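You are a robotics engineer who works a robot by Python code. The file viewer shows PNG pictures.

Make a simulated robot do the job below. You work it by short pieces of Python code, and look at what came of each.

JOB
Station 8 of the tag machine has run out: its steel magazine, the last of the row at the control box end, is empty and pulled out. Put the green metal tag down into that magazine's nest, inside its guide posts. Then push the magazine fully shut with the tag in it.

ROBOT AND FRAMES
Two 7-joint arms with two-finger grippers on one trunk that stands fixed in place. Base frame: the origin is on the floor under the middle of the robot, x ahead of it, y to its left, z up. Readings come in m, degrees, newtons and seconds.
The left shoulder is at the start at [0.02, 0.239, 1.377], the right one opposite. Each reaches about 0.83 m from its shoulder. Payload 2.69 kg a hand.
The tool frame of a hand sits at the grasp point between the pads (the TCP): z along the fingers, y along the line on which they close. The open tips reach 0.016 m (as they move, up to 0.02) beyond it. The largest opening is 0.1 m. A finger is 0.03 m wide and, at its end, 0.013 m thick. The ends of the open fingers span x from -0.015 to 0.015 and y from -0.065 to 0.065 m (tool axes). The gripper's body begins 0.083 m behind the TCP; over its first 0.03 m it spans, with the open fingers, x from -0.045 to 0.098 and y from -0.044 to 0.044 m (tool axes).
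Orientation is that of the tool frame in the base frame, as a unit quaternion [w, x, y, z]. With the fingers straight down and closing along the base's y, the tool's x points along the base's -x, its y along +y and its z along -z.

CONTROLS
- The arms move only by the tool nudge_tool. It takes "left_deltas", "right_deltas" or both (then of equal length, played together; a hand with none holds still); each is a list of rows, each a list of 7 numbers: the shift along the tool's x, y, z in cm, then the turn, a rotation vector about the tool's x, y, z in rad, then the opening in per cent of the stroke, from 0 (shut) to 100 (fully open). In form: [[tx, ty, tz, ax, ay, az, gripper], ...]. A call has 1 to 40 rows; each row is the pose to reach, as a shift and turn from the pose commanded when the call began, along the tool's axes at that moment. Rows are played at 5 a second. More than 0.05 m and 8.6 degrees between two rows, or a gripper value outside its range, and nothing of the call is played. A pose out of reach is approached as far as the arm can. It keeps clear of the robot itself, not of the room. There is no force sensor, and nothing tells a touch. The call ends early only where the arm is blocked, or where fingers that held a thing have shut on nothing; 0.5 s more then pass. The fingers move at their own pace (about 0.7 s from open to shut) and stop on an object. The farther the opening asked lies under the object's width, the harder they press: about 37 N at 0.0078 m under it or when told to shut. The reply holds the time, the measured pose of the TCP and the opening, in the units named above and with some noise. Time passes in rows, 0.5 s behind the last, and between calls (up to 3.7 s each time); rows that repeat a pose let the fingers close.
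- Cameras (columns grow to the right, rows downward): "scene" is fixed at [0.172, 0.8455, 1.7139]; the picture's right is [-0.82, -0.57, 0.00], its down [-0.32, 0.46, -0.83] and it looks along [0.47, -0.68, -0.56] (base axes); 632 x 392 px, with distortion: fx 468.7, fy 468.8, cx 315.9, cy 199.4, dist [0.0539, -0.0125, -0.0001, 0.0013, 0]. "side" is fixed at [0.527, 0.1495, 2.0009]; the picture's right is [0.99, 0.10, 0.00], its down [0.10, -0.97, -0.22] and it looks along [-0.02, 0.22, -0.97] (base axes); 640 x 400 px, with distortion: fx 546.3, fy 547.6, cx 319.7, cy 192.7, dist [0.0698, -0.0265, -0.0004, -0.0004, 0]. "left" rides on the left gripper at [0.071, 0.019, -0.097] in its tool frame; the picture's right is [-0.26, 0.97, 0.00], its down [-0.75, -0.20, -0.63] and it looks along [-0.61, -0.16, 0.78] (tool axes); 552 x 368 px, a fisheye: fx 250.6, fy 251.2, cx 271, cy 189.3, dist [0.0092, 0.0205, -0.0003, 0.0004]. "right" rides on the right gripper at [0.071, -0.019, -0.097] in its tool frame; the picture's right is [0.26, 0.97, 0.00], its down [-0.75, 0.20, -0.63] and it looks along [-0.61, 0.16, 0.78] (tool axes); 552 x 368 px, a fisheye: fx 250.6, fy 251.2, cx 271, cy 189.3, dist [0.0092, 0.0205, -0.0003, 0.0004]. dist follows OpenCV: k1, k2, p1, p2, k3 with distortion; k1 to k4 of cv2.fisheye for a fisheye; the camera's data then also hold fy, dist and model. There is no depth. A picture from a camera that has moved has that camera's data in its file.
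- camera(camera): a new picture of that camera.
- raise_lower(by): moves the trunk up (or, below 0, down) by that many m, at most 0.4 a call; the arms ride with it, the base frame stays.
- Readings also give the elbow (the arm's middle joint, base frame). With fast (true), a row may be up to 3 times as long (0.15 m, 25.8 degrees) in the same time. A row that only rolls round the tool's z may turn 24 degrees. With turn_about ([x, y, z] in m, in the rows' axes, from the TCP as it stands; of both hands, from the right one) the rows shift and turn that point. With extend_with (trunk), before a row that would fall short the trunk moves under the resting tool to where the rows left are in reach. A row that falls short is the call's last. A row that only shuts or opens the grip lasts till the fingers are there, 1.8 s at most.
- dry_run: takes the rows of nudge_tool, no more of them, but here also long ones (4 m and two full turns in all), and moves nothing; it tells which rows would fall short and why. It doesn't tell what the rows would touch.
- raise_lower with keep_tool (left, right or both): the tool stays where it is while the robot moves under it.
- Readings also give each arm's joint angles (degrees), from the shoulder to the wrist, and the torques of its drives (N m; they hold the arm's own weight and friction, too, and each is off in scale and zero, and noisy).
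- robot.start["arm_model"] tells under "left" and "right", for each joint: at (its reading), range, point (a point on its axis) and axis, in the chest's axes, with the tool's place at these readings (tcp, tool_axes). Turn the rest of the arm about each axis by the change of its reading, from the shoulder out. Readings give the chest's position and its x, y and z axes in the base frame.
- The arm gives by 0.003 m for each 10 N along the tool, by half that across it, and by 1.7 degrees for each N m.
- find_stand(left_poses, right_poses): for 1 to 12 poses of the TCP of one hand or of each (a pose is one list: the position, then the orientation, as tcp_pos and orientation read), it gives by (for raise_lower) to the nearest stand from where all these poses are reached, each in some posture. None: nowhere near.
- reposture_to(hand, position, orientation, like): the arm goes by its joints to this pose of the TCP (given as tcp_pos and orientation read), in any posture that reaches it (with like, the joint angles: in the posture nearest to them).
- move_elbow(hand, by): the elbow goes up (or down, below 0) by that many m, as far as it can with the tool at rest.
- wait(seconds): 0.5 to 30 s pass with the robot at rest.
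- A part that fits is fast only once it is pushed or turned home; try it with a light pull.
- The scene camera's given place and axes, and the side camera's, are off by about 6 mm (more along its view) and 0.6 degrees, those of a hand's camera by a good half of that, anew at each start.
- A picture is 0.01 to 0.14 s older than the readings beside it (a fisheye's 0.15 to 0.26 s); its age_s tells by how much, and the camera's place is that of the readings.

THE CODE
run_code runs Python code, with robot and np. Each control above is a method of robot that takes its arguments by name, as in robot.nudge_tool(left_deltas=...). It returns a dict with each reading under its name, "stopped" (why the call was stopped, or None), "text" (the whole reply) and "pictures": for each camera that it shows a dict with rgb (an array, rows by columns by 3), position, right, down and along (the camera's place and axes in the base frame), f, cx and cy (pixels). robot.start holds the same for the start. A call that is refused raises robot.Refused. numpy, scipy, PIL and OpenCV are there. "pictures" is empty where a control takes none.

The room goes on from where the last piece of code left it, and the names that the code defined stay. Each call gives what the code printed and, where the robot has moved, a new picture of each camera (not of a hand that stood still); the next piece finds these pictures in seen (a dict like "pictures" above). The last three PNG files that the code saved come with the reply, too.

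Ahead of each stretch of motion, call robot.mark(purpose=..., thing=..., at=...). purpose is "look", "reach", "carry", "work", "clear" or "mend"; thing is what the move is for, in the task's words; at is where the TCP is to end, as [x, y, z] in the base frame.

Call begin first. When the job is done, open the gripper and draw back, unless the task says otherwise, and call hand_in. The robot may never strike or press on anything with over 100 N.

Request:
begin()

```text
The code runs in /workdir/runs/start0.
time_s: 0.0
left_tcp_pos: [0.3537, 0.4414, 1.4165]
left_orientation: [0.001, 0.0, 1.0, -0.001]
left_width: 0.1
left_joint angles: [165.1, -5.6, -45.6, 100.0, 16.0, -73.3, -48.5]
left_joint torques: [7.12, -3.82, -2.25, -3.67, -0.02, 0.04, -0.03]
left_elbow: [0.1251, 0.2291, 1.6852]
right_tcp_pos: [0.3623, 0.0524, 1.4128]
right_orientation: [-0.001, 0.0, 1.0, -0.002]
right_width: 0.1
right_joint angles: [158.0, -5.6, 52.4, 85.8, -15.4, -76.2, 54.9]
right_joint torques: [10.95, 6.41, 3.02, -5.79, 0.2, -0.11, -0.03]
right_elbow: [0.1562, -0.1837, 1.6621]
trunk travel left (down, up): [-0.603, 0.087]
chest position: [0.0237, 0.0002, 1.3759]
chest axes: [[0.9999, 0.0003, -0.0172], [-0.0003, 1.0, -0.0001], [0.0172, 0.0001, 0.9999]]
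at 0 s; pictures: scene, right, left, side
```

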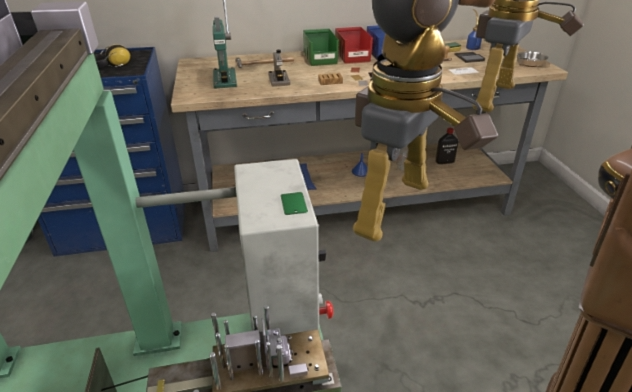

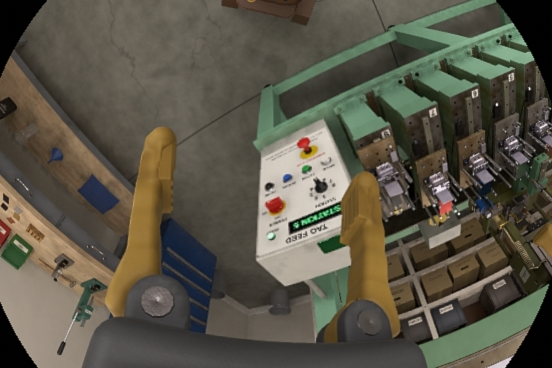

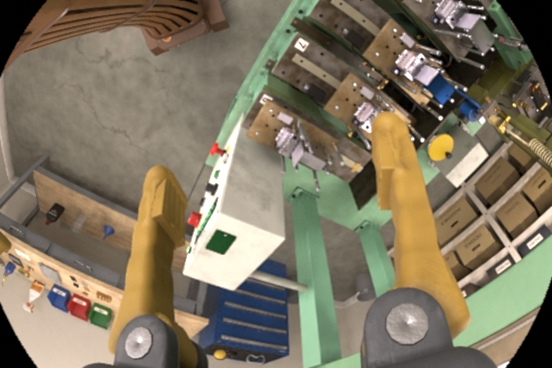

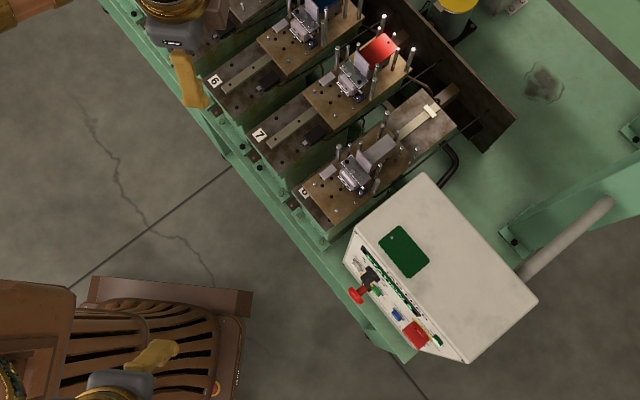

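```python
from PIL import Image
import cv2, json
P=robot.start['pictures']
print(robot.start.keys())
for k,v in P.items():
    print(k,{a:(b if a!='rgb' else b.shape) for a,b in v.items()})
print(robot.start['arm_model'])
def crop(p,box,s,name):
    im=Image.fromarray(p['rgb']).crop(box)
    im=im.resize((im.width*s,im.height*s),Image.BICUBIC); im.save(name)
crop(P['side'],(280,10,480,240),5,'a.png')
crop(P['scene'],(170,280,350,392),6,'b.png')
crop(P['left'],(230,30,470,210),5,'c.png')
```

```text
dict_keys(['stopped', 'text', 'time_s', 'left_tcp_pos', 'left_orientation', 'left_width', 'left_joint angles', 'left_joint torques', 'left_elbow', 'right_tcp_pos', 'right_orientation', 'right_width', 'right_joint angles', 'right_joint torques', 'right_elbow', 'trunk travel left (down, up)', 'chest position', 'chest axes', 'pictures', 'arm_model'])
scene {'position': array([0.172 , 0.8455, 1.7139]), 'right': array([-0.8225, -0.5688,  0.    ]), 'down': array([-0.321 ,  0.4641, -0.8256]), 'along': array([ 0.4696, -0.679 , -0.5642]), 'f': 468.7, 'cx': 315.9, 'cy': 199.4, 'fy': 468.8, 'dist': array([ 0.0539, -0.0125, -0.0001,  0.0013,  0.    ]), 'model': 'radial', 'age_s': 0.134, 'rgb': (392, 632, 3)}
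right {'position': array([0.2899, 0.035 , 1.51  ]), 'right': array([-0.2584,  0.966 , -0.0032]), 'down': array([0.7502, 0.2028, 0.6293]), 'along': array([ 0.6086,  0.1603, -0.7772]), 'f': 250.6, 'cx': 271.0, 'cy': 189.3, 'fy': 251.2, 'dist': array([ 0.0092,  0.0205, -0.0003,  0.0004]), 'model': 'fisheye', 'age_s': 0.245, 'rgb': (368, 552, 3)}
left {'position': array([0.2809, 0.4625, 1.5144]), 'right': array([ 0.2581,  0.9661, -0.0029]), 'down': array([ 0.7488, -0.1982,  0.6325]), 'along': array([ 0.6104, -0.1654, -0.7746]), 'f': 250.6, 'cx': 271.0, 'cy': 189.3, 'fy': 251.2, 'dist': array([ 0.0092,  0.0205, -0.0003,  0.0004]), 'model': 'fisheye', 'age_s': 0.233, 'rgb': (368, 552, 3)}
side {'position': array([0.527 , 0.1495, 2.0009]), 'right': array([0.9945, 0.1049, 0.    ]), 'down': array([ 0.1022, -0.969 , -0.2249]), 'along': array([-0.0236,  0.2237, -0.9744]), 'f': 546.3, 'cx': 319.7, 'cy': 192.7, 'fy': 547.6, 'dist': array([ 0.0698, -0.0265, -0.0004, -0.0004,  0.    ]), 'model': 'radial', 'age_s': 0.117, 'rgb': (400, 640, 3)}
{'left': {'at': [165.05, -5.62, -45.56, 99.97, 16.03, -73.35, -48.52], 'range': [[-66.0, 170.0], [-23.0, 147.0], [-147.0, 147.0], [2.0, 144.0], [-164.0, 164.0], [-115.0, 115.0], [-172.0, 172.0]], 'point': [[-0.0037, 0.1697, 0.0004], [-0.0037, 0.2387, 0.0004], [0.0195, 0.2293, 0.0938], [0.0943, 0.2282, 0.3088], [0.1662, 0.2972, 0.311], [0.2966, 0.4423, 0.257], [0.2985, 0.4421, 0.2021]], 'axis': [[0.0, -1.0, -0.0001], [-0.9705, 0.0, 0.2412], [-0.2401, 0.0979, -0.9658], [-0.6764, 0.6967, 0.2388], [-0.6442, -0.7168, 0.2668], [0.7487, -0.6623, 0.0283], [-0.0348, 0.0035, 0.9994]], 'slides': [False, False, False, False, False, False, False], 'tcp': [0.3037, 0.4416, 0.0521], 'tool_axes': [[-0.9994, -0.0001, -0.0348], [0.0, 1.0, -0.0035], [0.0348, -0.0035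, -0.9994]]}, 'right': {'at': [157.98, -5.56, 52.38, 85.77, -15.38, -76.2, 54.87], 'range': [[-66.0, 170.0], [-23.0, 147.0], [-147.0, 147.0], [2.0, 144.0], [-164.0, 164.0], [-115.0, 115.0], [-172.0, 172.0]], 'point': [[-0.0037, -0.1699, 0.0004], [-0.0037, -0.2389, 0.0004], [0.0309, -0.2295, 0.0902], [0.1275, -0.1843, 0.2913], [0.1908, -0.1076, 0.2983], [0.3056, 0.0529, 0.2535], [0.3075, 0.0527, 0.1985]], 'axis': [[0.0, -1.0, -0.0001], [0.9334, 0.0, -0.3588], [0.3572, 0.0969, 0.929], [-0.7606, 0.6075, 0.229], [0.5671, 0.7934, -0.2214], [0.8172, -0.5756, 0.0305], [0.035, -0.0032, -0.9994]], 'slides': [False, False, False, False, False, False, False], 'tcp': [0.3128, 0.0523, 0.0486], 'tool_axes': [[-0.9994, 0.0001, -0.0351], [0.0002, 1.0, -0.0032], [0.035, -0.0032, -0.9994]]}}
at 0 s; pictures: a.png, b.png, c.png
```

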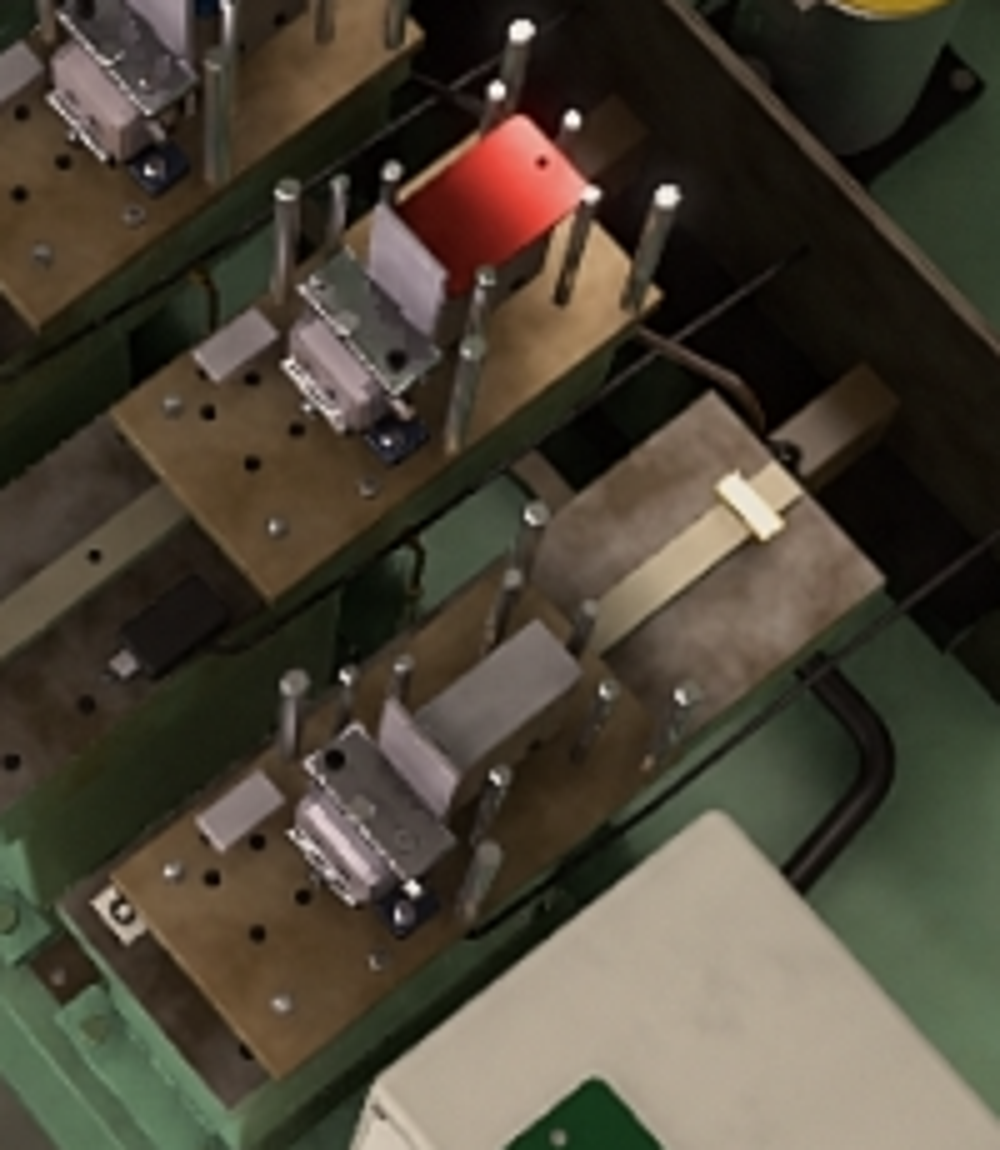

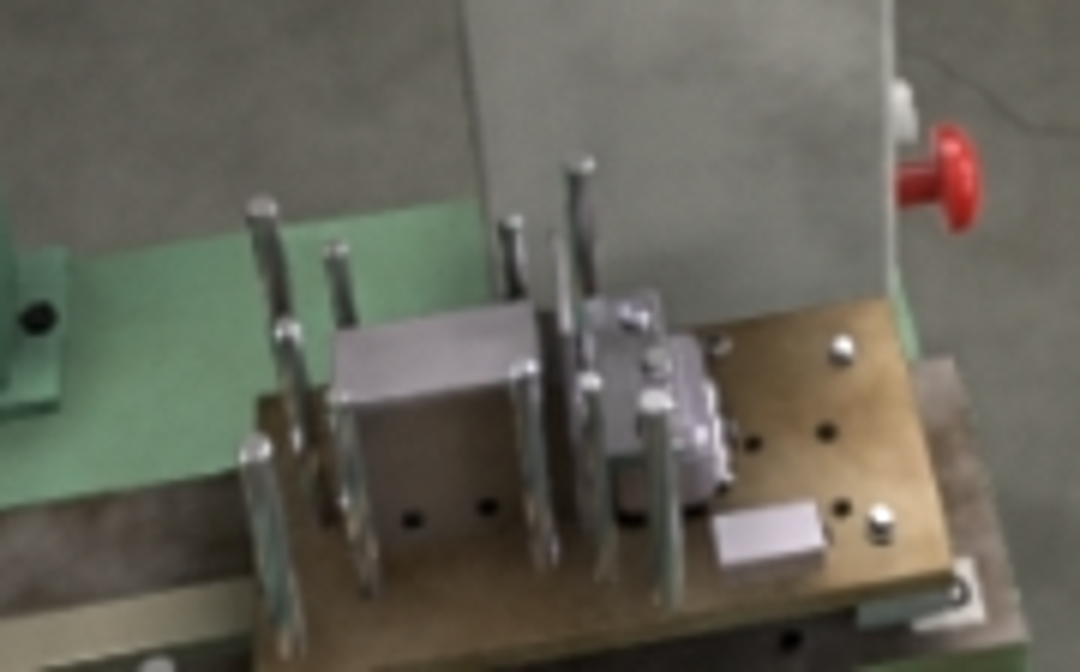

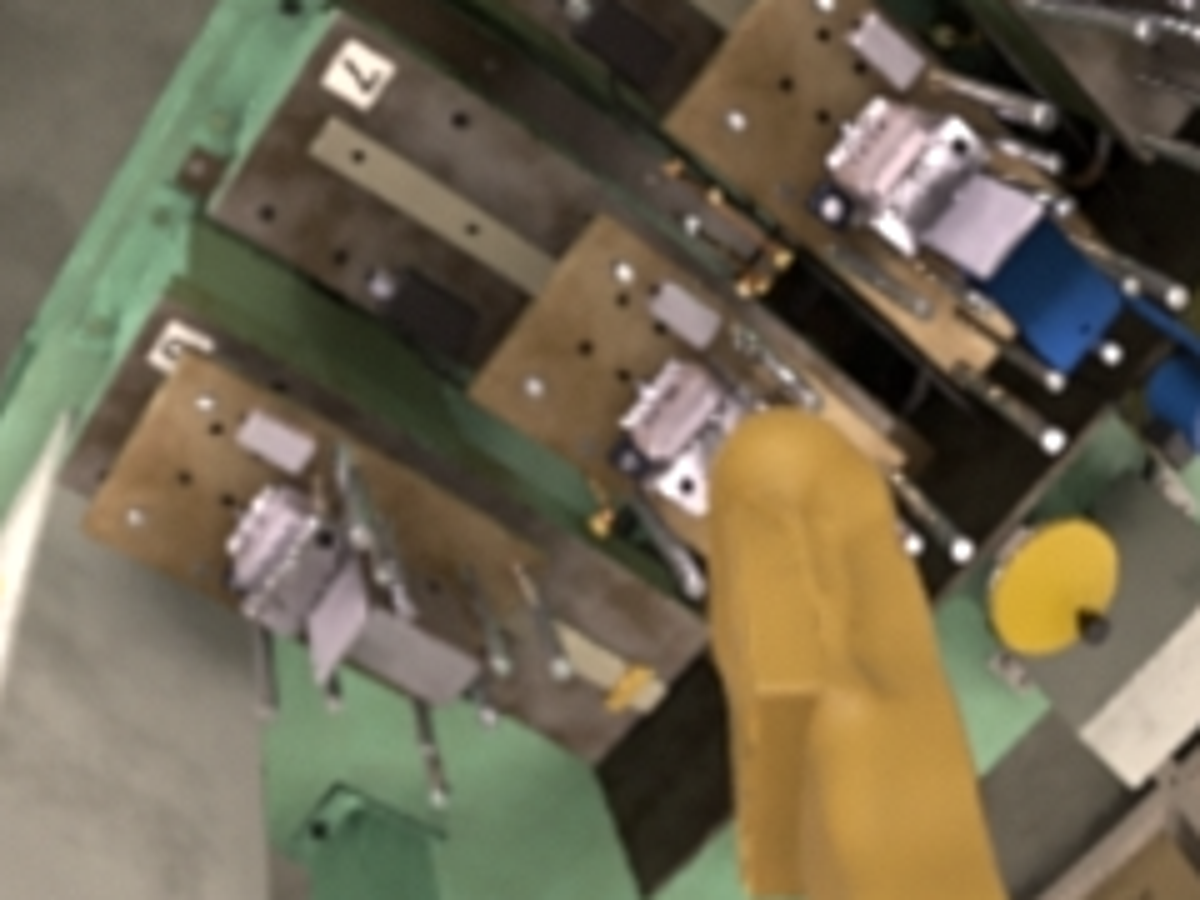

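```python
def K(p): return np.array([[p['f'],0,p['cx']],[0,p['fy'],p['cy']],[0,0,1.]])
def Rm(p): return np.array([p['right'],p['down'],p['along']])
def ray(p,uv):
    a=np.array(uv,float).reshape(-1,1,2)
    if p['model']=='fisheye': n=cv2.fisheye.undistortPoints(a,K(p),np.array(p['dist'],float))
    else: n=cv2.undistortPoints(a,K(p),np.array(p['dist'],float))
    n=n.reshape(2); d=Rm(p).T@np.array([n[0],n[1],1]); return d/np.linalg.norm(d)
def proj(p,X):
    X=np.atleast_2d(np.array(X,float)); c=(X-p['position'])@Rm(p).T
    if p['model']=='fisheye': u,_=cv2.fisheye.projectPoints(c.reshape(-1,1,3),np.zeros(3),np.zeros(3),K(p),np.array(p['dist'],float))
    else: u,_=cv2.projectPoints(c.reshape(-1,1,3),np.zeros(3),np.zeros(3),K(p),np.array(p['dist'],float))
    return u.reshape(-1,2)
def tri(obs):
    A=np.zeros((3,3));b=np.zeros(3)
    for p,uv in obs:
        d=ray(p,uv);M=np.eye(3)-np.outer(d,d);A+=M;b+=M@p['position']
    X=np.linalg.solve(A,b)
    return X,[np.round(proj(p,X)[0]-uv,1) for p,uv in obs]
def onz(p,uv,z):
    d=ray(p,uv);return p['position']+d*(z-p['position'][2])/d[2]
def avg(cam,n=8):
    ims=[];ps=[]
    for i in range(n):
        r=robot.camera(camera=cam);p=r['pictures'][cam];ims.append(p['rgb'].astype(float));ps.append(p)
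    q=dict(p);q['rgb']=np.mean(ims,0).round().astype(np.uint8)
    for k in ['position','right','down','along']: q[k]=np.mean([x[k] for x in ps],0)
    return q
from PIL import ImageDraw
def gcrop(p,box,s,name,pts=None,step=10,gamma=1.0,lines=None):
    a=p['rgb']
    if gamma!=1: a=(255*(a/255.)**gamma).astype(np.uint8)
    im=Image.fromarray(a).crop(box)
    im=im.resize((im.width*s,im.height*s),Image.BICUBIC)
    d=ImageDraw.Draw(im)
    f=lambda u,v:((u-box[0]+.5)*s,(v-box[1]+.5)*s)
    for u in range((box[0]//step+1)*step,box[2],step):
        x,_=f(u,0);d.line([(x,0),(x,8)],fill=(255,255,0));d.text((x-8,9),str(u),fill=(255,255,0))
    for v in range((box[1]//step+1)*step,box[3],step):
        _,y=f(0,v);d.line([(0,y),(8,y)],fill=(255,255,0));d.text((10,y-5),str(v),fill=(255,255,0))
    if pts is not None:
        for u,v in pts:
            x,y=f(u,v);d.ellipse([x-3,y-3,x+3,y+3],outline=(255,0,0))
    if lines is not None:
        for L in lines: d.line([f(*q) for q in L],fill=(0,255,255))
    im.save(name)
def px(box,s,x,y): return (box[0]+x/s-.5,box[1]+y/s-.5)
A={c:avg(c,6) for c in ['scene','side','left','right']}
for c in A: print(c,A[c]['position'],A[c]['along'])
gcrop(A['side'],(360,210,450,295),10,'a.png')
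gcrop(A['scene'],(260,175,330,235),14,'b.png')
gcrop(A['left'],(190,215,255,270),14,'c.png')
print(robot.camera(camera='side')['text'])
```

```text
scene [0.172  0.8455 1.7139] [ 0.4696 -0.679  -0.5642]
side [0.527  0.1495 2.0009] [-0.0236  0.2237 -0.9744]
left [0.2809 0.4625 1.5144] [ 0.6104 -0.1654 -0.7746]
right [0.2899 0.035  1.51  ] [ 0.6086  0.1603 -0.7772]
taken
at 0 s; pictures: a.png, b.png, c.png
```

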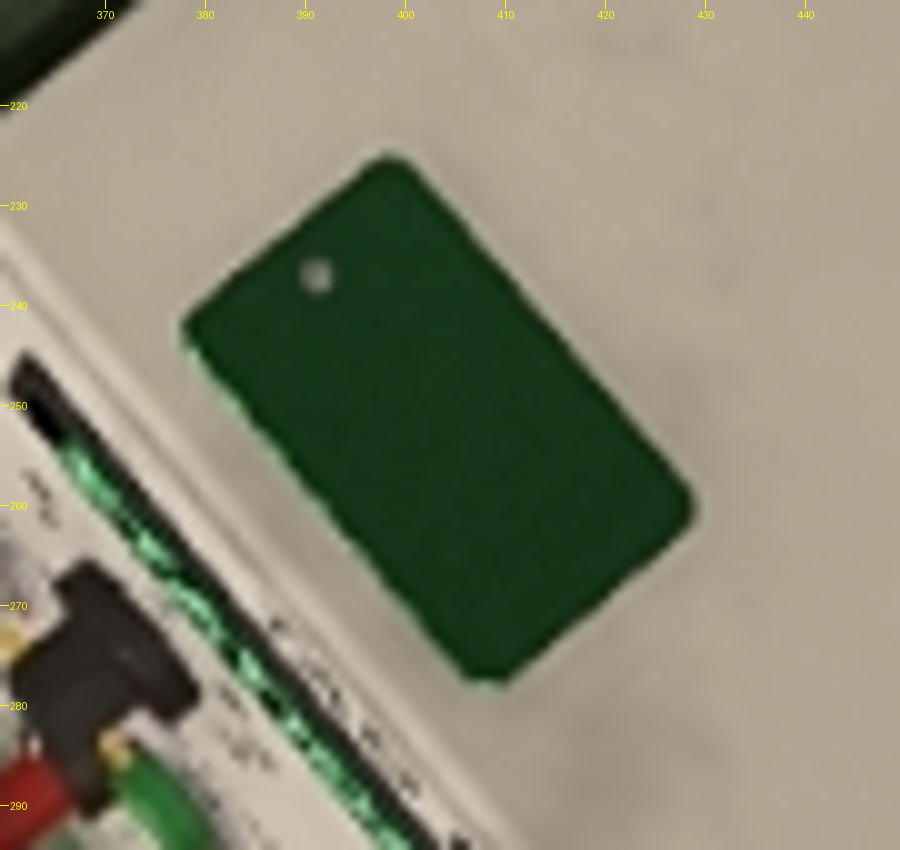

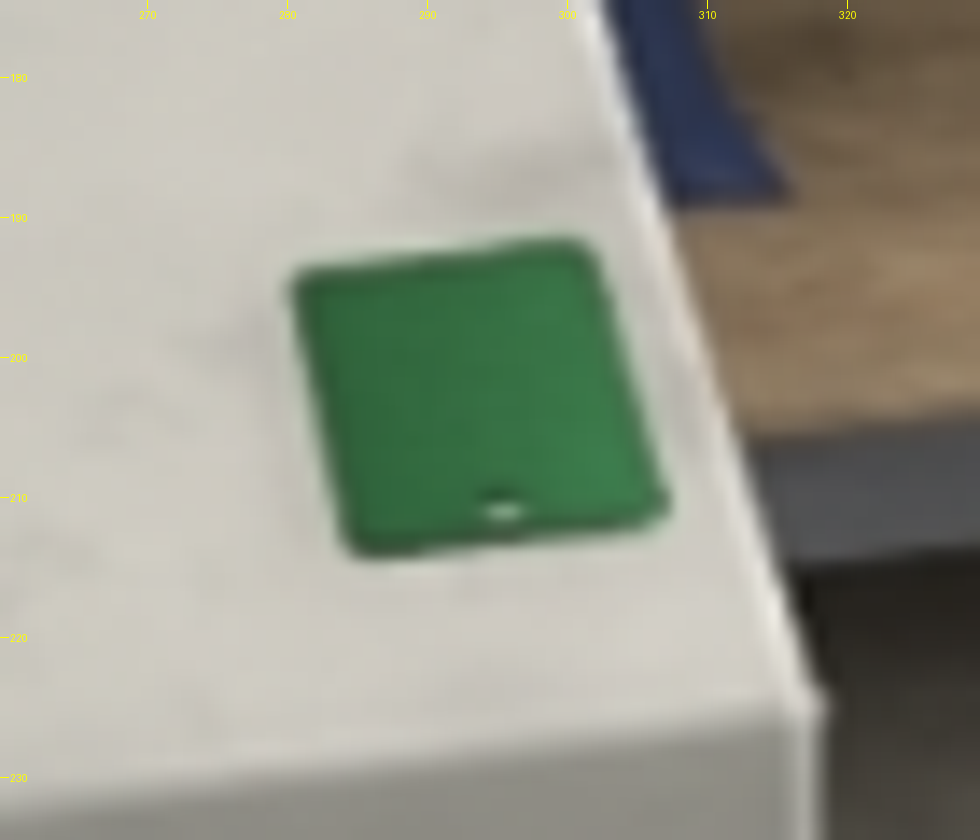

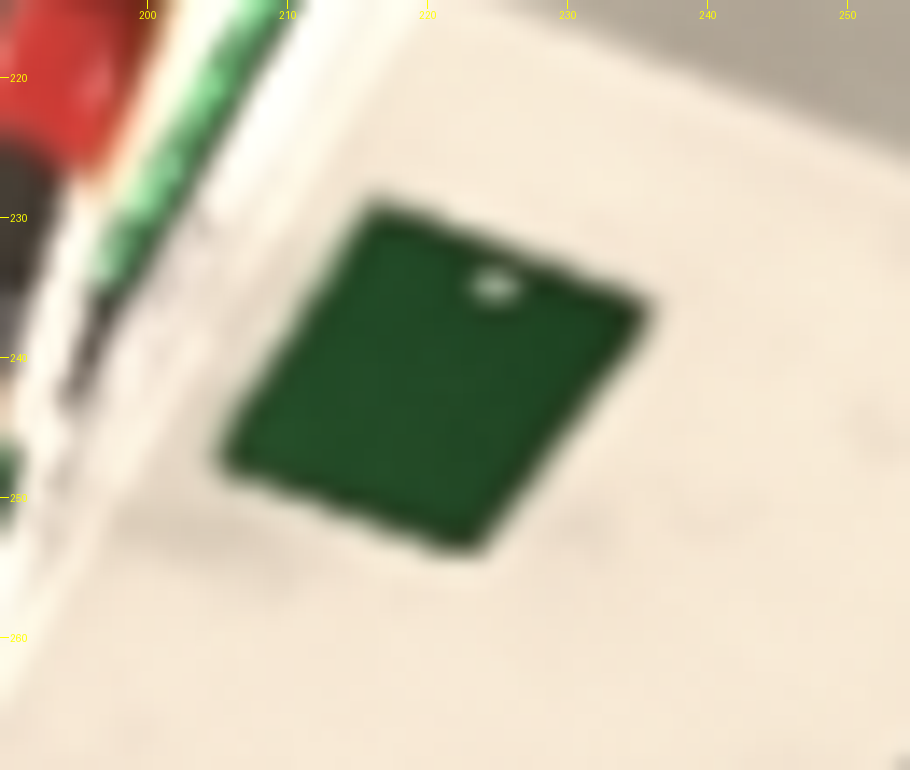

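```python
print(tri([(A['side'],(391.1,237)),(A['scene'],(295.3,210.5)),(A['left'],(224.7,234.7))]))
for o in [[(398.7,223.5),(284.3,214.6),(236.7,236.3)],[(376.7,241.7),(307.8,211.7),(216,227.7)],[(407.8,279.7),(301.7,191.2),(204.3,248)],[(430.3,261),(279.8,193.8),(223.3,255)]]:
    print(tri([(A[c],uv) for c,uv in zip(['side','scene','left'],o)]))
gcrop(A['side'],(290,80,470,240),6,'a.png',gamma=.7)
gcrop(A['right'],(245,95,475,295),5,'b.png')
gcrop(A['scene'],(140,145,350,392),4,'c.png')
```

```text
(array([0.6170285 , 0.27702196, 1.19744649]), [array([-1.8,  0.6]), array([-2. , -0.7]), array([-0.3, -0.5])])
(array([0.62684286, 0.29852291, 1.19711247]), [array([-1.8,  0.6]), array([-2.1, -0.9]), array([-0.4, -0.7])])
(array([0.59563414, 0.26740543, 1.19690021]), [array([-2.4,  0.9]), array([-2.3, -0.3]), array([-0.3, -0. ])])
(array([0.64557   , 0.21760772, 1.19889669]), [array([-1.8,  0.5]), array([-1.9, -0.9]), array([-0.4, -0.7])])
(array([0.67682959, 0.24841842, 1.1983857 ]), [array([-1.5,  0.3]), array([-1.9, -1.2]), array([-0.4, -1. ])])
at 0 s; pictures: a.png, b.png, c.png
```

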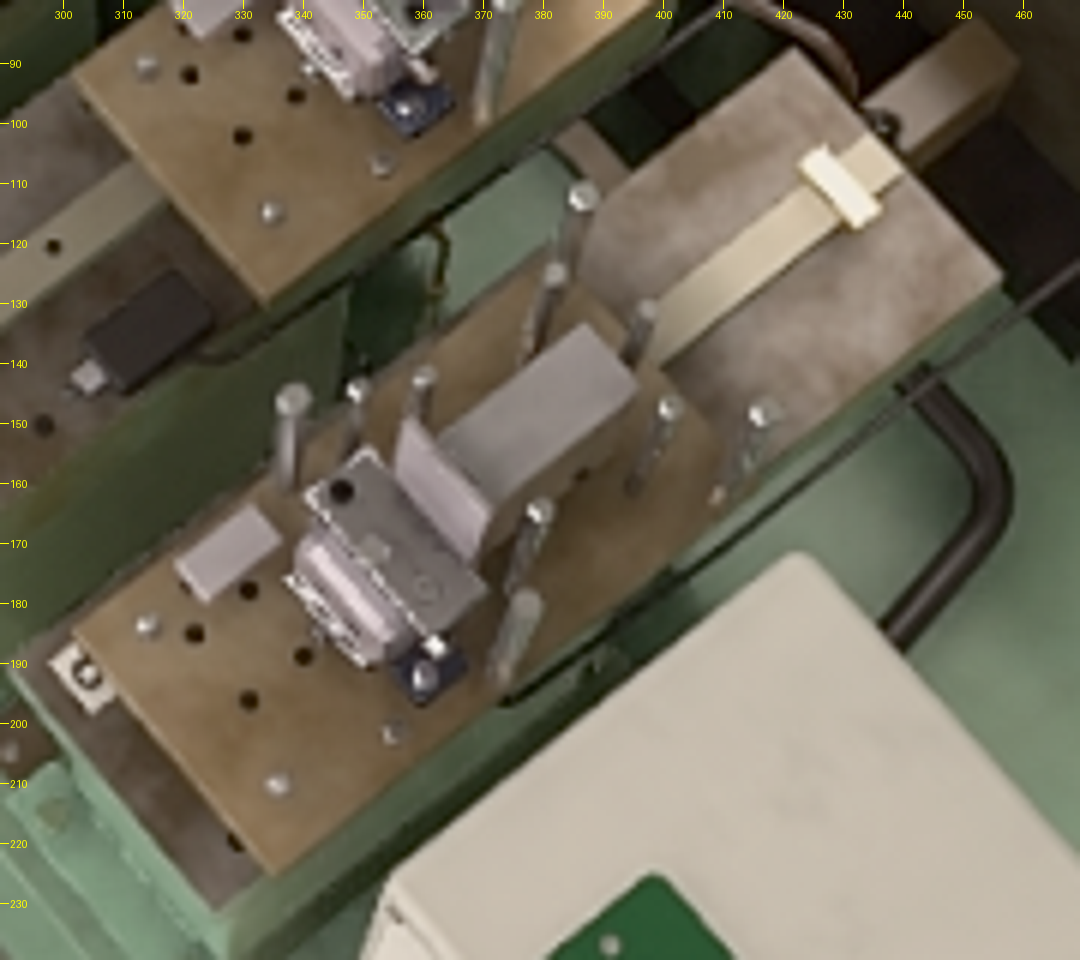

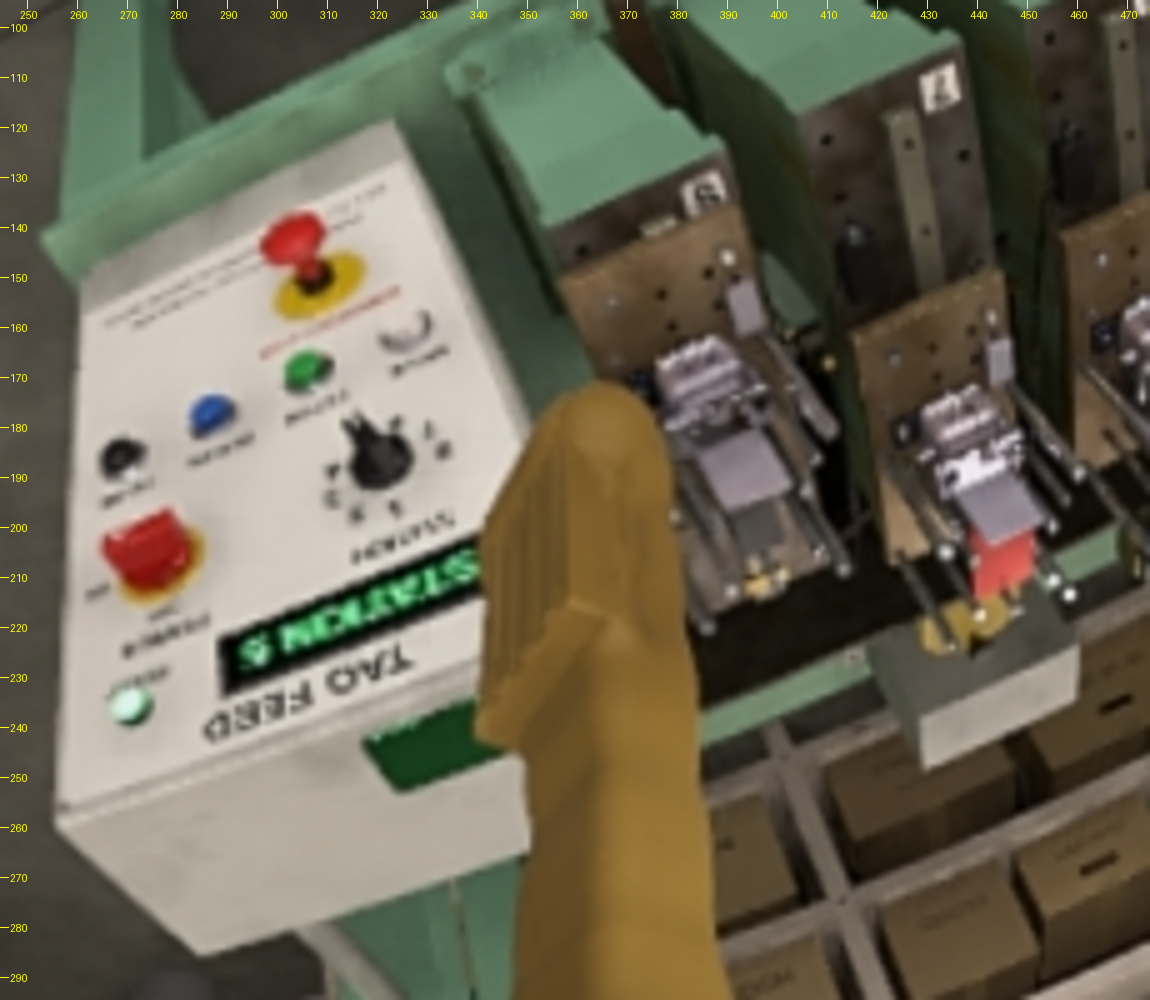

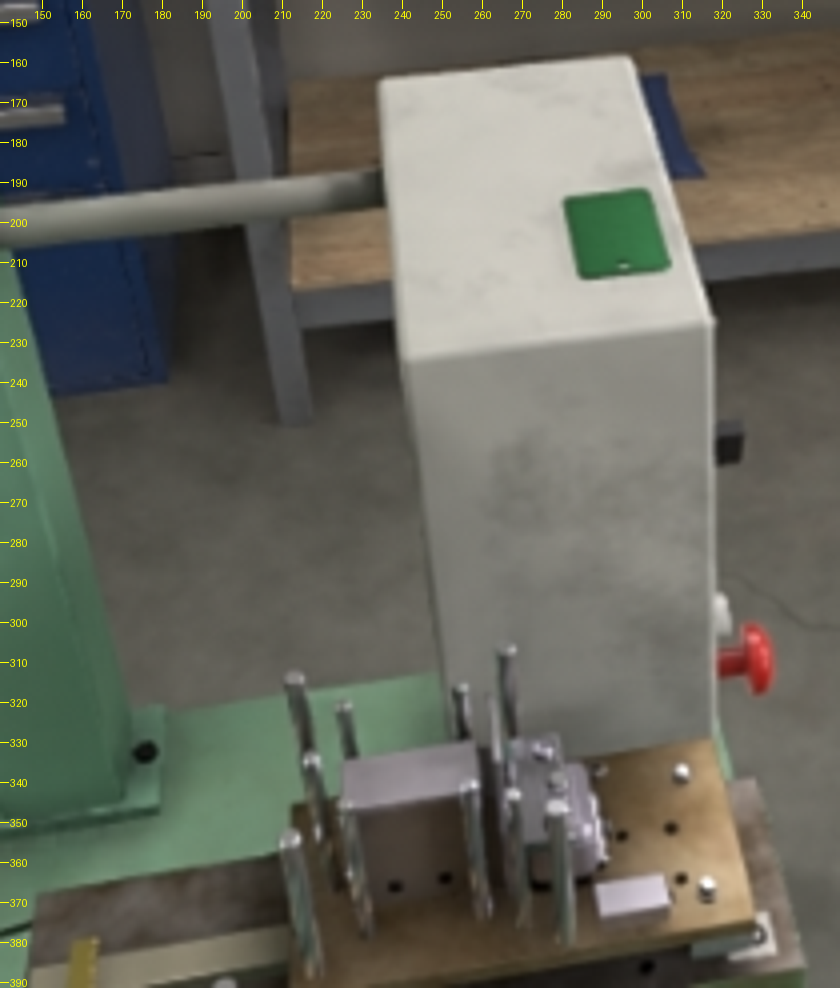

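```python
gcrop(A['scene'],(200,295,345,392),9,'a.png',gamma=.8)
gcrop(A['left'],(238,85,378,200),9,'b.png')
gcrop(A['right'],(345,115,465,235),9,'c.png',gamma=.8)
```

```text
at 0 s; pictures: a.png, b.png, c.png
```

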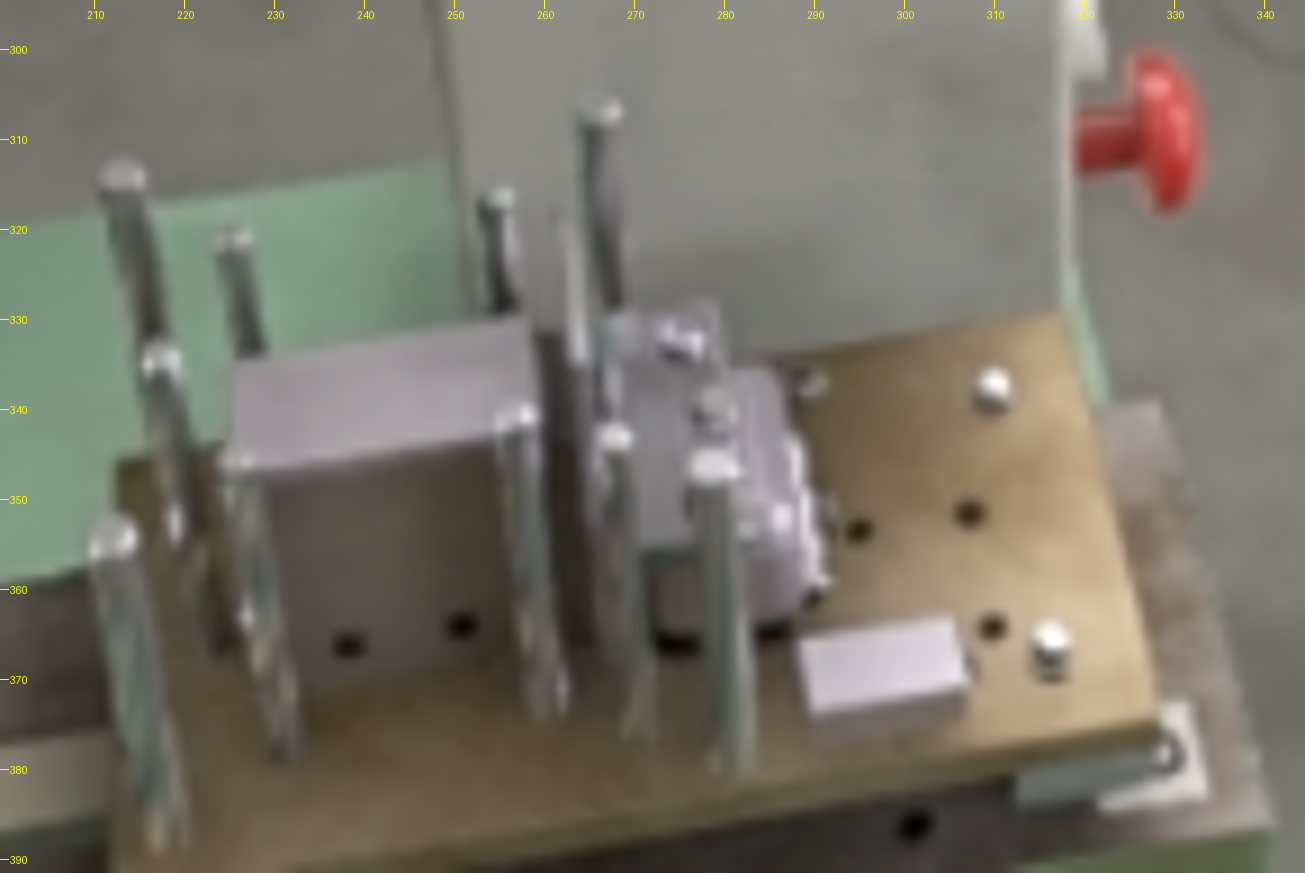

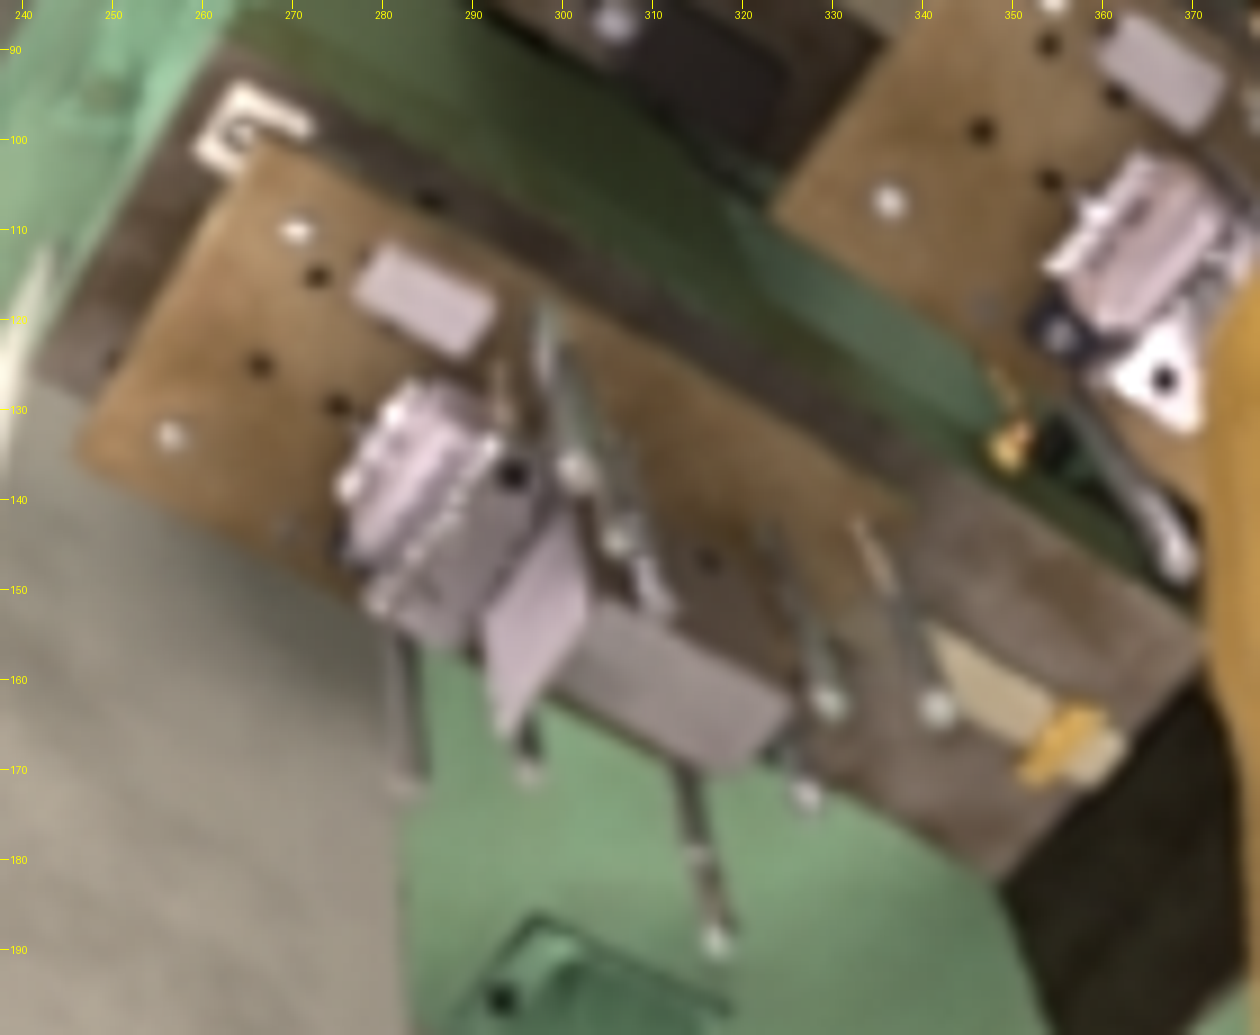

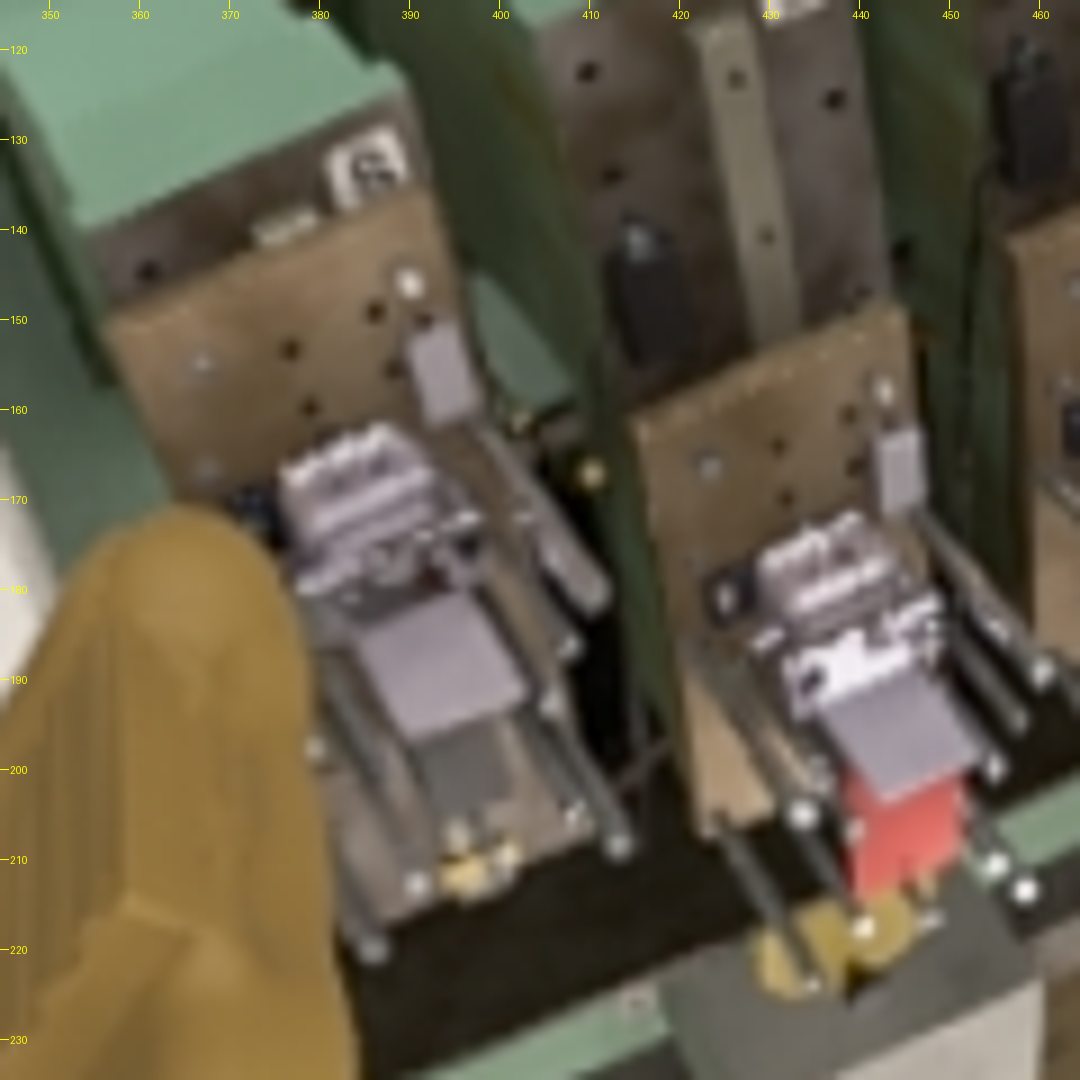

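```python
from scipy.optimize import least_squares
from scipy.spatial.transform import Rotation as Rot
B={'side':((290,80),6),'scene':((200,295),9),'left':((238,85),9),'right':((345,115),9)}
raw={
'TL1':[(293,398),(713,467),(577,468),(595,597)],
'pL0':[(357,388),(616,435),(620,541),(568,646)],
'pL1':[(424,377),(516,414),None,(551,704)],
'pL2':[(555,272),(236,458),(829,703),(572,814)],
'TL2':[(583,196),(113,537),(937,708),(619,846)],
'pE':[(646,310),(160,357),(807,795),(507,857)],
'pR2':[(670,408),(234,236),(697,852),(417,884)],
'TR2':[(761,413),(122,175),(716,940),(373,949)],
'pR1':[(539,511),(497,197),(529,772),None],
'TR1':[(526,604),(600,110),(405,785),(316,747)],
'cNL':[(72,633),(1157,718),(263,140),(423,194)],
'cNR':[(274,873),(1062,310),(73,455),(106,326)],
'h1':[(249,700),(969,514),(260,365),(291,349)],
'h2':[(194,634),(992,627),(318,276),(376,311)],
'h3':[(303,656),(859,530),(338,405),(310,408)],
'nFL':[(586,322),None,(795,706),None],
'nFR':[(640,384),(230,362),(735,778),None],
'bNL':[(175,565),(968,688),(390,243),None],
'bFL':[(253,503),(812,715),(497,303),(477,410)],
'bFR':[(282,540),(799,640),(462,360),(432,427)],
'bNR':[(205,603),(952,617),(352,298),None],
'wL':[(412,418),None,(590,612),(527,690)],
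'wR':[(491,513),(566,212),(505,742),(410,737)],
}
OBS={}
for n,l in raw.items():
    OBS[n]={c:px(B[c][0],B[c][1],*xy) for c,xy in zip(['side','scene','left','right'],l) if xy}
OBS['hole']={'side':(391.1,237),'scene':(295.3,210.3),'left':(224.7,234.9)}
for n,o in zip(['t0','t1','t2','t3'],[[(398.7,223.5),(284.3,214.2),(236.7,236.5)],[(376.7,241.7),(307.8,211.3),(216,228)],[(407.8,279.7),(301.7,191.2),(204.3,248)],[(430.3,261),(279.8,193.8),(223.3,255)]]):
    OBS[n]=dict(zip(['side','scene','left'],o))
OBS['t2']['right']=px((245,95),5,360,741);OBS['t3']['right']=px((245,95),5,399,795)
OBS['7NL']={'side':px((290,80),6,70,77),'right':px((345,115),9,903,310),'left':px((230,30),5,605,212)}
OBS['7NR']={'side':px((290,80),6,266,302),'right':px((345,115),9,637,425),'left':px((238,85),9,768,212)}
OBS['7h1']={'side':px((290,80),6,242,136),'right':px((345,115),9,779,446),'left':px((238,85),9,981,131)}
OBS['7h2']={'side':px((290,80),6,190,75),'right':px((345,115),9,849,414),'left':px((238,85),9,1049,44)}
OBS['7h3']={'side':px((290,80),6,296,95),'right':px((345,115),9,786,498),'left':px((238,85),9,1050,181)}
V={c:dict(A[c],cam=c) for c in A}
def corr(p,d):
    q=dict(p);R=Rm(p).T
    R2=R@Rot.from_rotvec(d[3:]).as_matrix()
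    q['position']=p['position']+R@d[:3];q['right'],q['down'],q['along']=R2.T
    return q
cams=['side','scene','left','right']
def BA(extra=None):
    names=[n for n in OBS if len(OBS[n])>1]
    X0=np.array([tri([(V[c],np.array(uv)) for c,uv in OBS[n].items()])[0] for n in names])
    vs=list(V)
    hv=[v for v in vs if V[v]['cam'] in('left','right')]
    n0=24+6*len(hv)
    def cv(x):
        C={}
        for v in vs:
            i=cams.index(V[v]['cam']);d=x[6*i:6*i+6].copy()
            if v in hv: j=hv.index(v);d+=x[24+6*j:30+6*j]
            C[v]=corr(V[v],d)
        return C
    def f(x):
        C=cv(x);X=x[n0:].reshape(-1,3);r=[]
        for v in vs:
            idx=[i for i,n in enumerate(names) if v in OBS[n]]
            if idx: r.append(((proj(C[v],X[idx])-np.array([OBS[names[i]][v] for i in idx]))/.4).ravel())
        for i,c in enumerate(cams):
            k=1 if i<2 else .55
            r.append(x[6*i:6*i+6]/(k*np.array([.0035,.0035,.006,.006,.006,.006])))
        for j in range(len(hv)): r.append(x[24+6*j:30+6*j]/np.array([.0004]*3+[.001]*3))
        if extra: r.append(extra(dict(zip(names,X)),C))
        return np.concatenate(r)
    s=least_squares(f,np.r_[np.zeros(n0),X0.ravel()],loss='soft_l1',x_scale=.005)
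    cov=np.linalg.inv(s.jac.T@s.jac);sd=np.sqrt(np.diag(cov))[n0:].reshape(-1,3)
    return dict(zip(names,s.x[n0:].reshape(-1,3))),cv(s.x),{c:s.x[6*i:6*i+6] for i,c in enumerate(cams)},dict(zip(names,sd))
X,C,D,SD=BA()
np.set_printoptions(precision=4,suppress=True,linewidth=160)
print(D)
for n in X: print(n,X[n],SD[n],[np.round(proj(C[c],X[n])[0]-uv,1).tolist() for c,uv in OBS[n].items()])
```

```text
{'side': array([-0.0037, -0.0019, -0.0011,  0.0043, -0.0027, -0.0008]), 'scene': array([-0.0018,  0.0011,  0.0035,  0.0015, -0.0028,  0.0065]), 'left': array([ 0.0002,  0.0001,  0.0074,  0.0006, -0.0003, -0.004 ]), 'right': array([-0.0005,  0.0002, -0.0101,  0.0001,  0.0023,  0.0031])}
TL1 [0.5214 0.4597 1.0637] [0.0035 0.0022 0.0048] [[-0.1, -0.1], [-0.0, -0.0], [0.1, 0.4], [-0.1, -0.4]]
pL0 [0.5406 0.4647 1.0637] [0.0036 0.0023 0.0048] [[0.1, 0.1], [0.0, 0.2], [-0.5, 0.0], [0.4, 0.3]]
pL1 [0.5602 0.4707 1.0631] [0.0037 0.0023 0.0048] [[0.0, -0.0], [-0.0, -0.1], [-0.0, -0.1]]
pL2 [0.5968 0.5075 1.0627] [0.0038 0.0024 0.0049] [[0.1, 0.3], [0.1, 0.1], [0.2, 0.0], [0.3, 0.1]]
TL2 [0.6034 0.5329 1.0631] [0.0039 0.0025 0.0049] [[0.2, 0.0], [-0.0, -0.1], [-0.1, -0.2], [0.3, -0.1]]
pE [0.6246 0.4988 1.062 ] [0.004  0.0025 0.0051] [[-0.1, 0.1], [0.3, 0.7], [0.2, 0.6], [-0.2, 1.8]]
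pR2 [0.6344 0.4688 1.0626] [0.004  0.0023 0.0049] [[0.1, -0.0], [0.1, 0.1], [0.0, 0.5], [0.1, -0.3]]
TR2 [0.6623 0.4698 1.0635] [0.0042 0.0024 0.0049] [[0.6, -0.0], [0.8, 0.1], [0.1, 0.2], [0.2, -0.3]]
pR1 [0.5979 0.4326 1.0634] [0.0038 0.0022 0.0048] [[0.0, -0.1], [-0.1, -0.1], [-0.2, -0.1]]
TR1 [0.5954 0.4035 1.0631] [0.0038 0.0022 0.0048] [[-0.6, 0.1], [-0.0, 0.1], [0.3, 0.2], [-0.3, 0.3]]
cNL [0.4589 0.4029 0.9729] [0.0035 0.0023 0.0054] [[0.4, 0.0], [0.1, -0.1], [0.1, -0.2], [0.1, -0.1]]
cNR [0.5312 0.3306 0.9731] [0.0037 0.0023 0.0057] [[0.0, 0.5], [0.2, 0.5], [-0.1, 0.1], [0.7, 0.9]]
h1 [0.5175 0.3862 0.9752] [0.0036 0.0022 0.0054] [[0.0, 0.1], [-0.1, -0.1], [0.1, -0.1], [0.1, -0.2]]
h2 [0.4975 0.4062 0.9753] [0.0036 0.0023 0.0054] [[-0.0, -0.0], [-0.1, 0.0], [-0.2, 0.1], [0.1, -0.1]]
h3 [0.5337 0.4025 0.9755] [0.0037 0.0023 0.0054] [[0.2, 0.0], [0.0, -0.1], [-0.0, -0.0], [0.2, -0.2]]
nFL [0.6089 0.5003 1.0432] [0.004  0.0025 0.0053] [[0.0, -0.1], [-0.1, -0.0]]
nFR [0.6266 0.4818 1.0439] [0.004  0.0024 0.005 ] [[-0.1, -0.1], [-0.2, 0.0], [-0.3, 0.0]]
bNL [0.4892 0.4261 0.9847] [0.0036 0.0023 0.0054] [[-0.0, -0.1], [-0.2, 0.0], [-0.4, 0.0]]
bFL [0.5116 0.4488 0.9854] [0.0037 0.0023 0.0054] [[-0.3, -0.0], [-0.6, -0.1], [-0.0, 0.1], [0.0, -0.8]]
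bFR [0.5228 0.4371 0.9871] [0.0037 0.0023 0.0054] [[0.0, -0.0], [-0.2, -0.2], [-0.1, -0.4], [0.0, -0.1]]
bNR [0.5008 0.4144 0.9853] [0.0036 0.0023 0.0054] [[0.3, -0.1], [0.1, -0.1], [-0.0, -0.2]]
wL [0.557  0.4563 1.0657] [0.0037 0.0024 0.005 ] [[-0.4, 0.1], [0.4, 0.1], [-0.3, 0.1]]
wR [0.5831 0.4296 1.0657] [0.0037 0.0022 0.0048] [[-0.2, -0.0], [-0.4, -0.1], [-0.1, -1.4], [-0.2, 0.4]]
hole [0.6131 0.2823 1.2019] [0.0036 0.0019 0.0041] [[0.0, 0.0], [0.2, -0.0], [0.2, 0.0]]
t0 [0.6227 0.3035 1.2018] [0.0036 0.0019 0.0041] [[-0.0, 0.1], [0.1, -0.1], [0.3, -0.0]]
t1 [0.5921 0.2729 1.2019] [0.0035 0.0019 0.0041] [[-0.4, 0.2], [-0.2, 0.2], [0.1, 0.4]]
t2 [0.6417 0.2234 1.2021] [0.0037 0.002  0.0041] [[0.1, -0.2], [-0.0, -0.1], [-0.2, -0.3], [-0.2, 0.1]]
t3 [0.6724 0.254  1.202 ] [0.0038 0.002  0.0041] [[0.1, -0.4], [0.1, -0.4], [-0.0, -0.3], [-0.4, -0.1]]
7NL [0.4356 0.5953 0.9721] [0.0036 0.0032 0.0062] [[0.0, -0.5], [-0.1, -0.2], [-0.3, 0.1]]
7NR [0.5087 0.5222 0.9703] [0.0038 0.0028 0.0061] [[-0.3, 0.2], [-0.3, 0.3], [0.4, -0.0]]
7h1 [0.4955 0.578  0.9752] [0.0038 0.003  0.006 ] [[0.0, 0.0], [-0.0, 0.1], [-0.0, -0.1]]
7h2 [0.4759 0.5981 0.9749] [0.0037 0.0031 0.0061] [[0.0, -0.1], [-0.0, 0.1], [-0.1, -0.1]]
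7h3 [0.512  0.5942 0.9757] [0.0038 0.0031 0.0061] [[0.0, 0.0], [-0.0, 0.2], [-0.0, -0.1]]
at 0 s; pictures: none, as the robot has not moved
```

```python
gcrop(A['scene'],(335,80,505,250),6,'a.png',gamma=.8)
gcrop(A['left'],(80,90,500,368),3,'b.png',step=20)
im=Image.new('RGB',(1400,900))
gcrop(A['side'],(130,0,230,125),7,'t1.png',gamma=.8);gcrop(A['side'],(85,320,190,400),7,'t2.png',gamma=.8)
im.paste(Image.open('t1.png'),(0,0));im.paste(Image.open('t2.png'),(700,0));im.save('c.png')
U=np.array([1,1,0])/2**.5;Vv=np.array([-1,1,0])/2**.5
uv=lambda X:np.array([X@U,X@Vv,X[2]])
for n in X: print(n,uv(X[n]))
for q in [(424,170.5),(354.5,225.5),(468,364),(538,301)]: print(uv(onz(C['side'],q,1.2)))
print(uv(tri([(C['side'],np.array((608,203))),(C['scene'],np.array((139,202))),(C['left'],np.array((305,289)))])[0]))
```

```text
TL1 [ 0.6938 -0.0436  1.0637]
pL0 [ 0.7109 -0.0537  1.0637]
pL1 [ 0.7289 -0.0633  1.0631]
pL2 [ 0.7808 -0.0632  1.0627]
TL2 [ 0.8035 -0.0498  1.0631]
pE [ 0.7944 -0.089   1.062 ]
pR2 [ 0.7801 -0.1171  1.0626]
TR2 [ 0.8005 -0.1361  1.0635]
pR1 [ 0.7287 -0.1169  1.0634]
TR1 [ 0.7063 -0.1358  1.0631]
cNL [ 0.6094 -0.0396  0.9729]
cNR [ 0.6094 -0.1419  0.9731]
h1 [ 0.639  -0.0929  0.9752]
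h2 [ 0.639  -0.0645  0.9753]
h3 [ 0.662  -0.0927  0.9755]
nFL [ 0.7843 -0.0768  1.0432]
nFR [ 0.7838 -0.1024  1.0439]
bNL [ 0.6472 -0.0446  0.9847]
bFL [ 0.6791 -0.0444  0.9854]
bFR [ 0.6788 -0.0606  0.9871]
bNR [ 0.6471 -0.0611  0.9853]
wL [ 0.7165 -0.0712  1.0657]
wR [ 0.7161 -0.1085  1.0657]
hole [ 0.6332 -0.2339  1.2019]
t0 [ 0.655  -0.2257  1.2018]
t1 [ 0.6116 -0.2257  1.2019]
t2 [ 0.6117 -0.2958  1.2021]
t3 [ 0.6551 -0.2958  1.202 ]
7NL [0.729  0.1129 0.9721]
7NR [0.729  0.0096 0.9703]
7h1 [0.7591 0.0583 0.9752]
7h2 [0.7595 0.0864 0.9749]
7h3 [0.7822 0.0581 0.9757]
[ 0.7386 -0.1878  1.2   ]
[ 0.6025 -0.1866  1.2   ]
[ 0.6007 -0.4349  1.2   ]
[ 0.7362 -0.4336  1.2   ]
[ 0.9445 -0.4015  1.1512]
at 0 s; pictures: t1.png, t2.png, c.png
```

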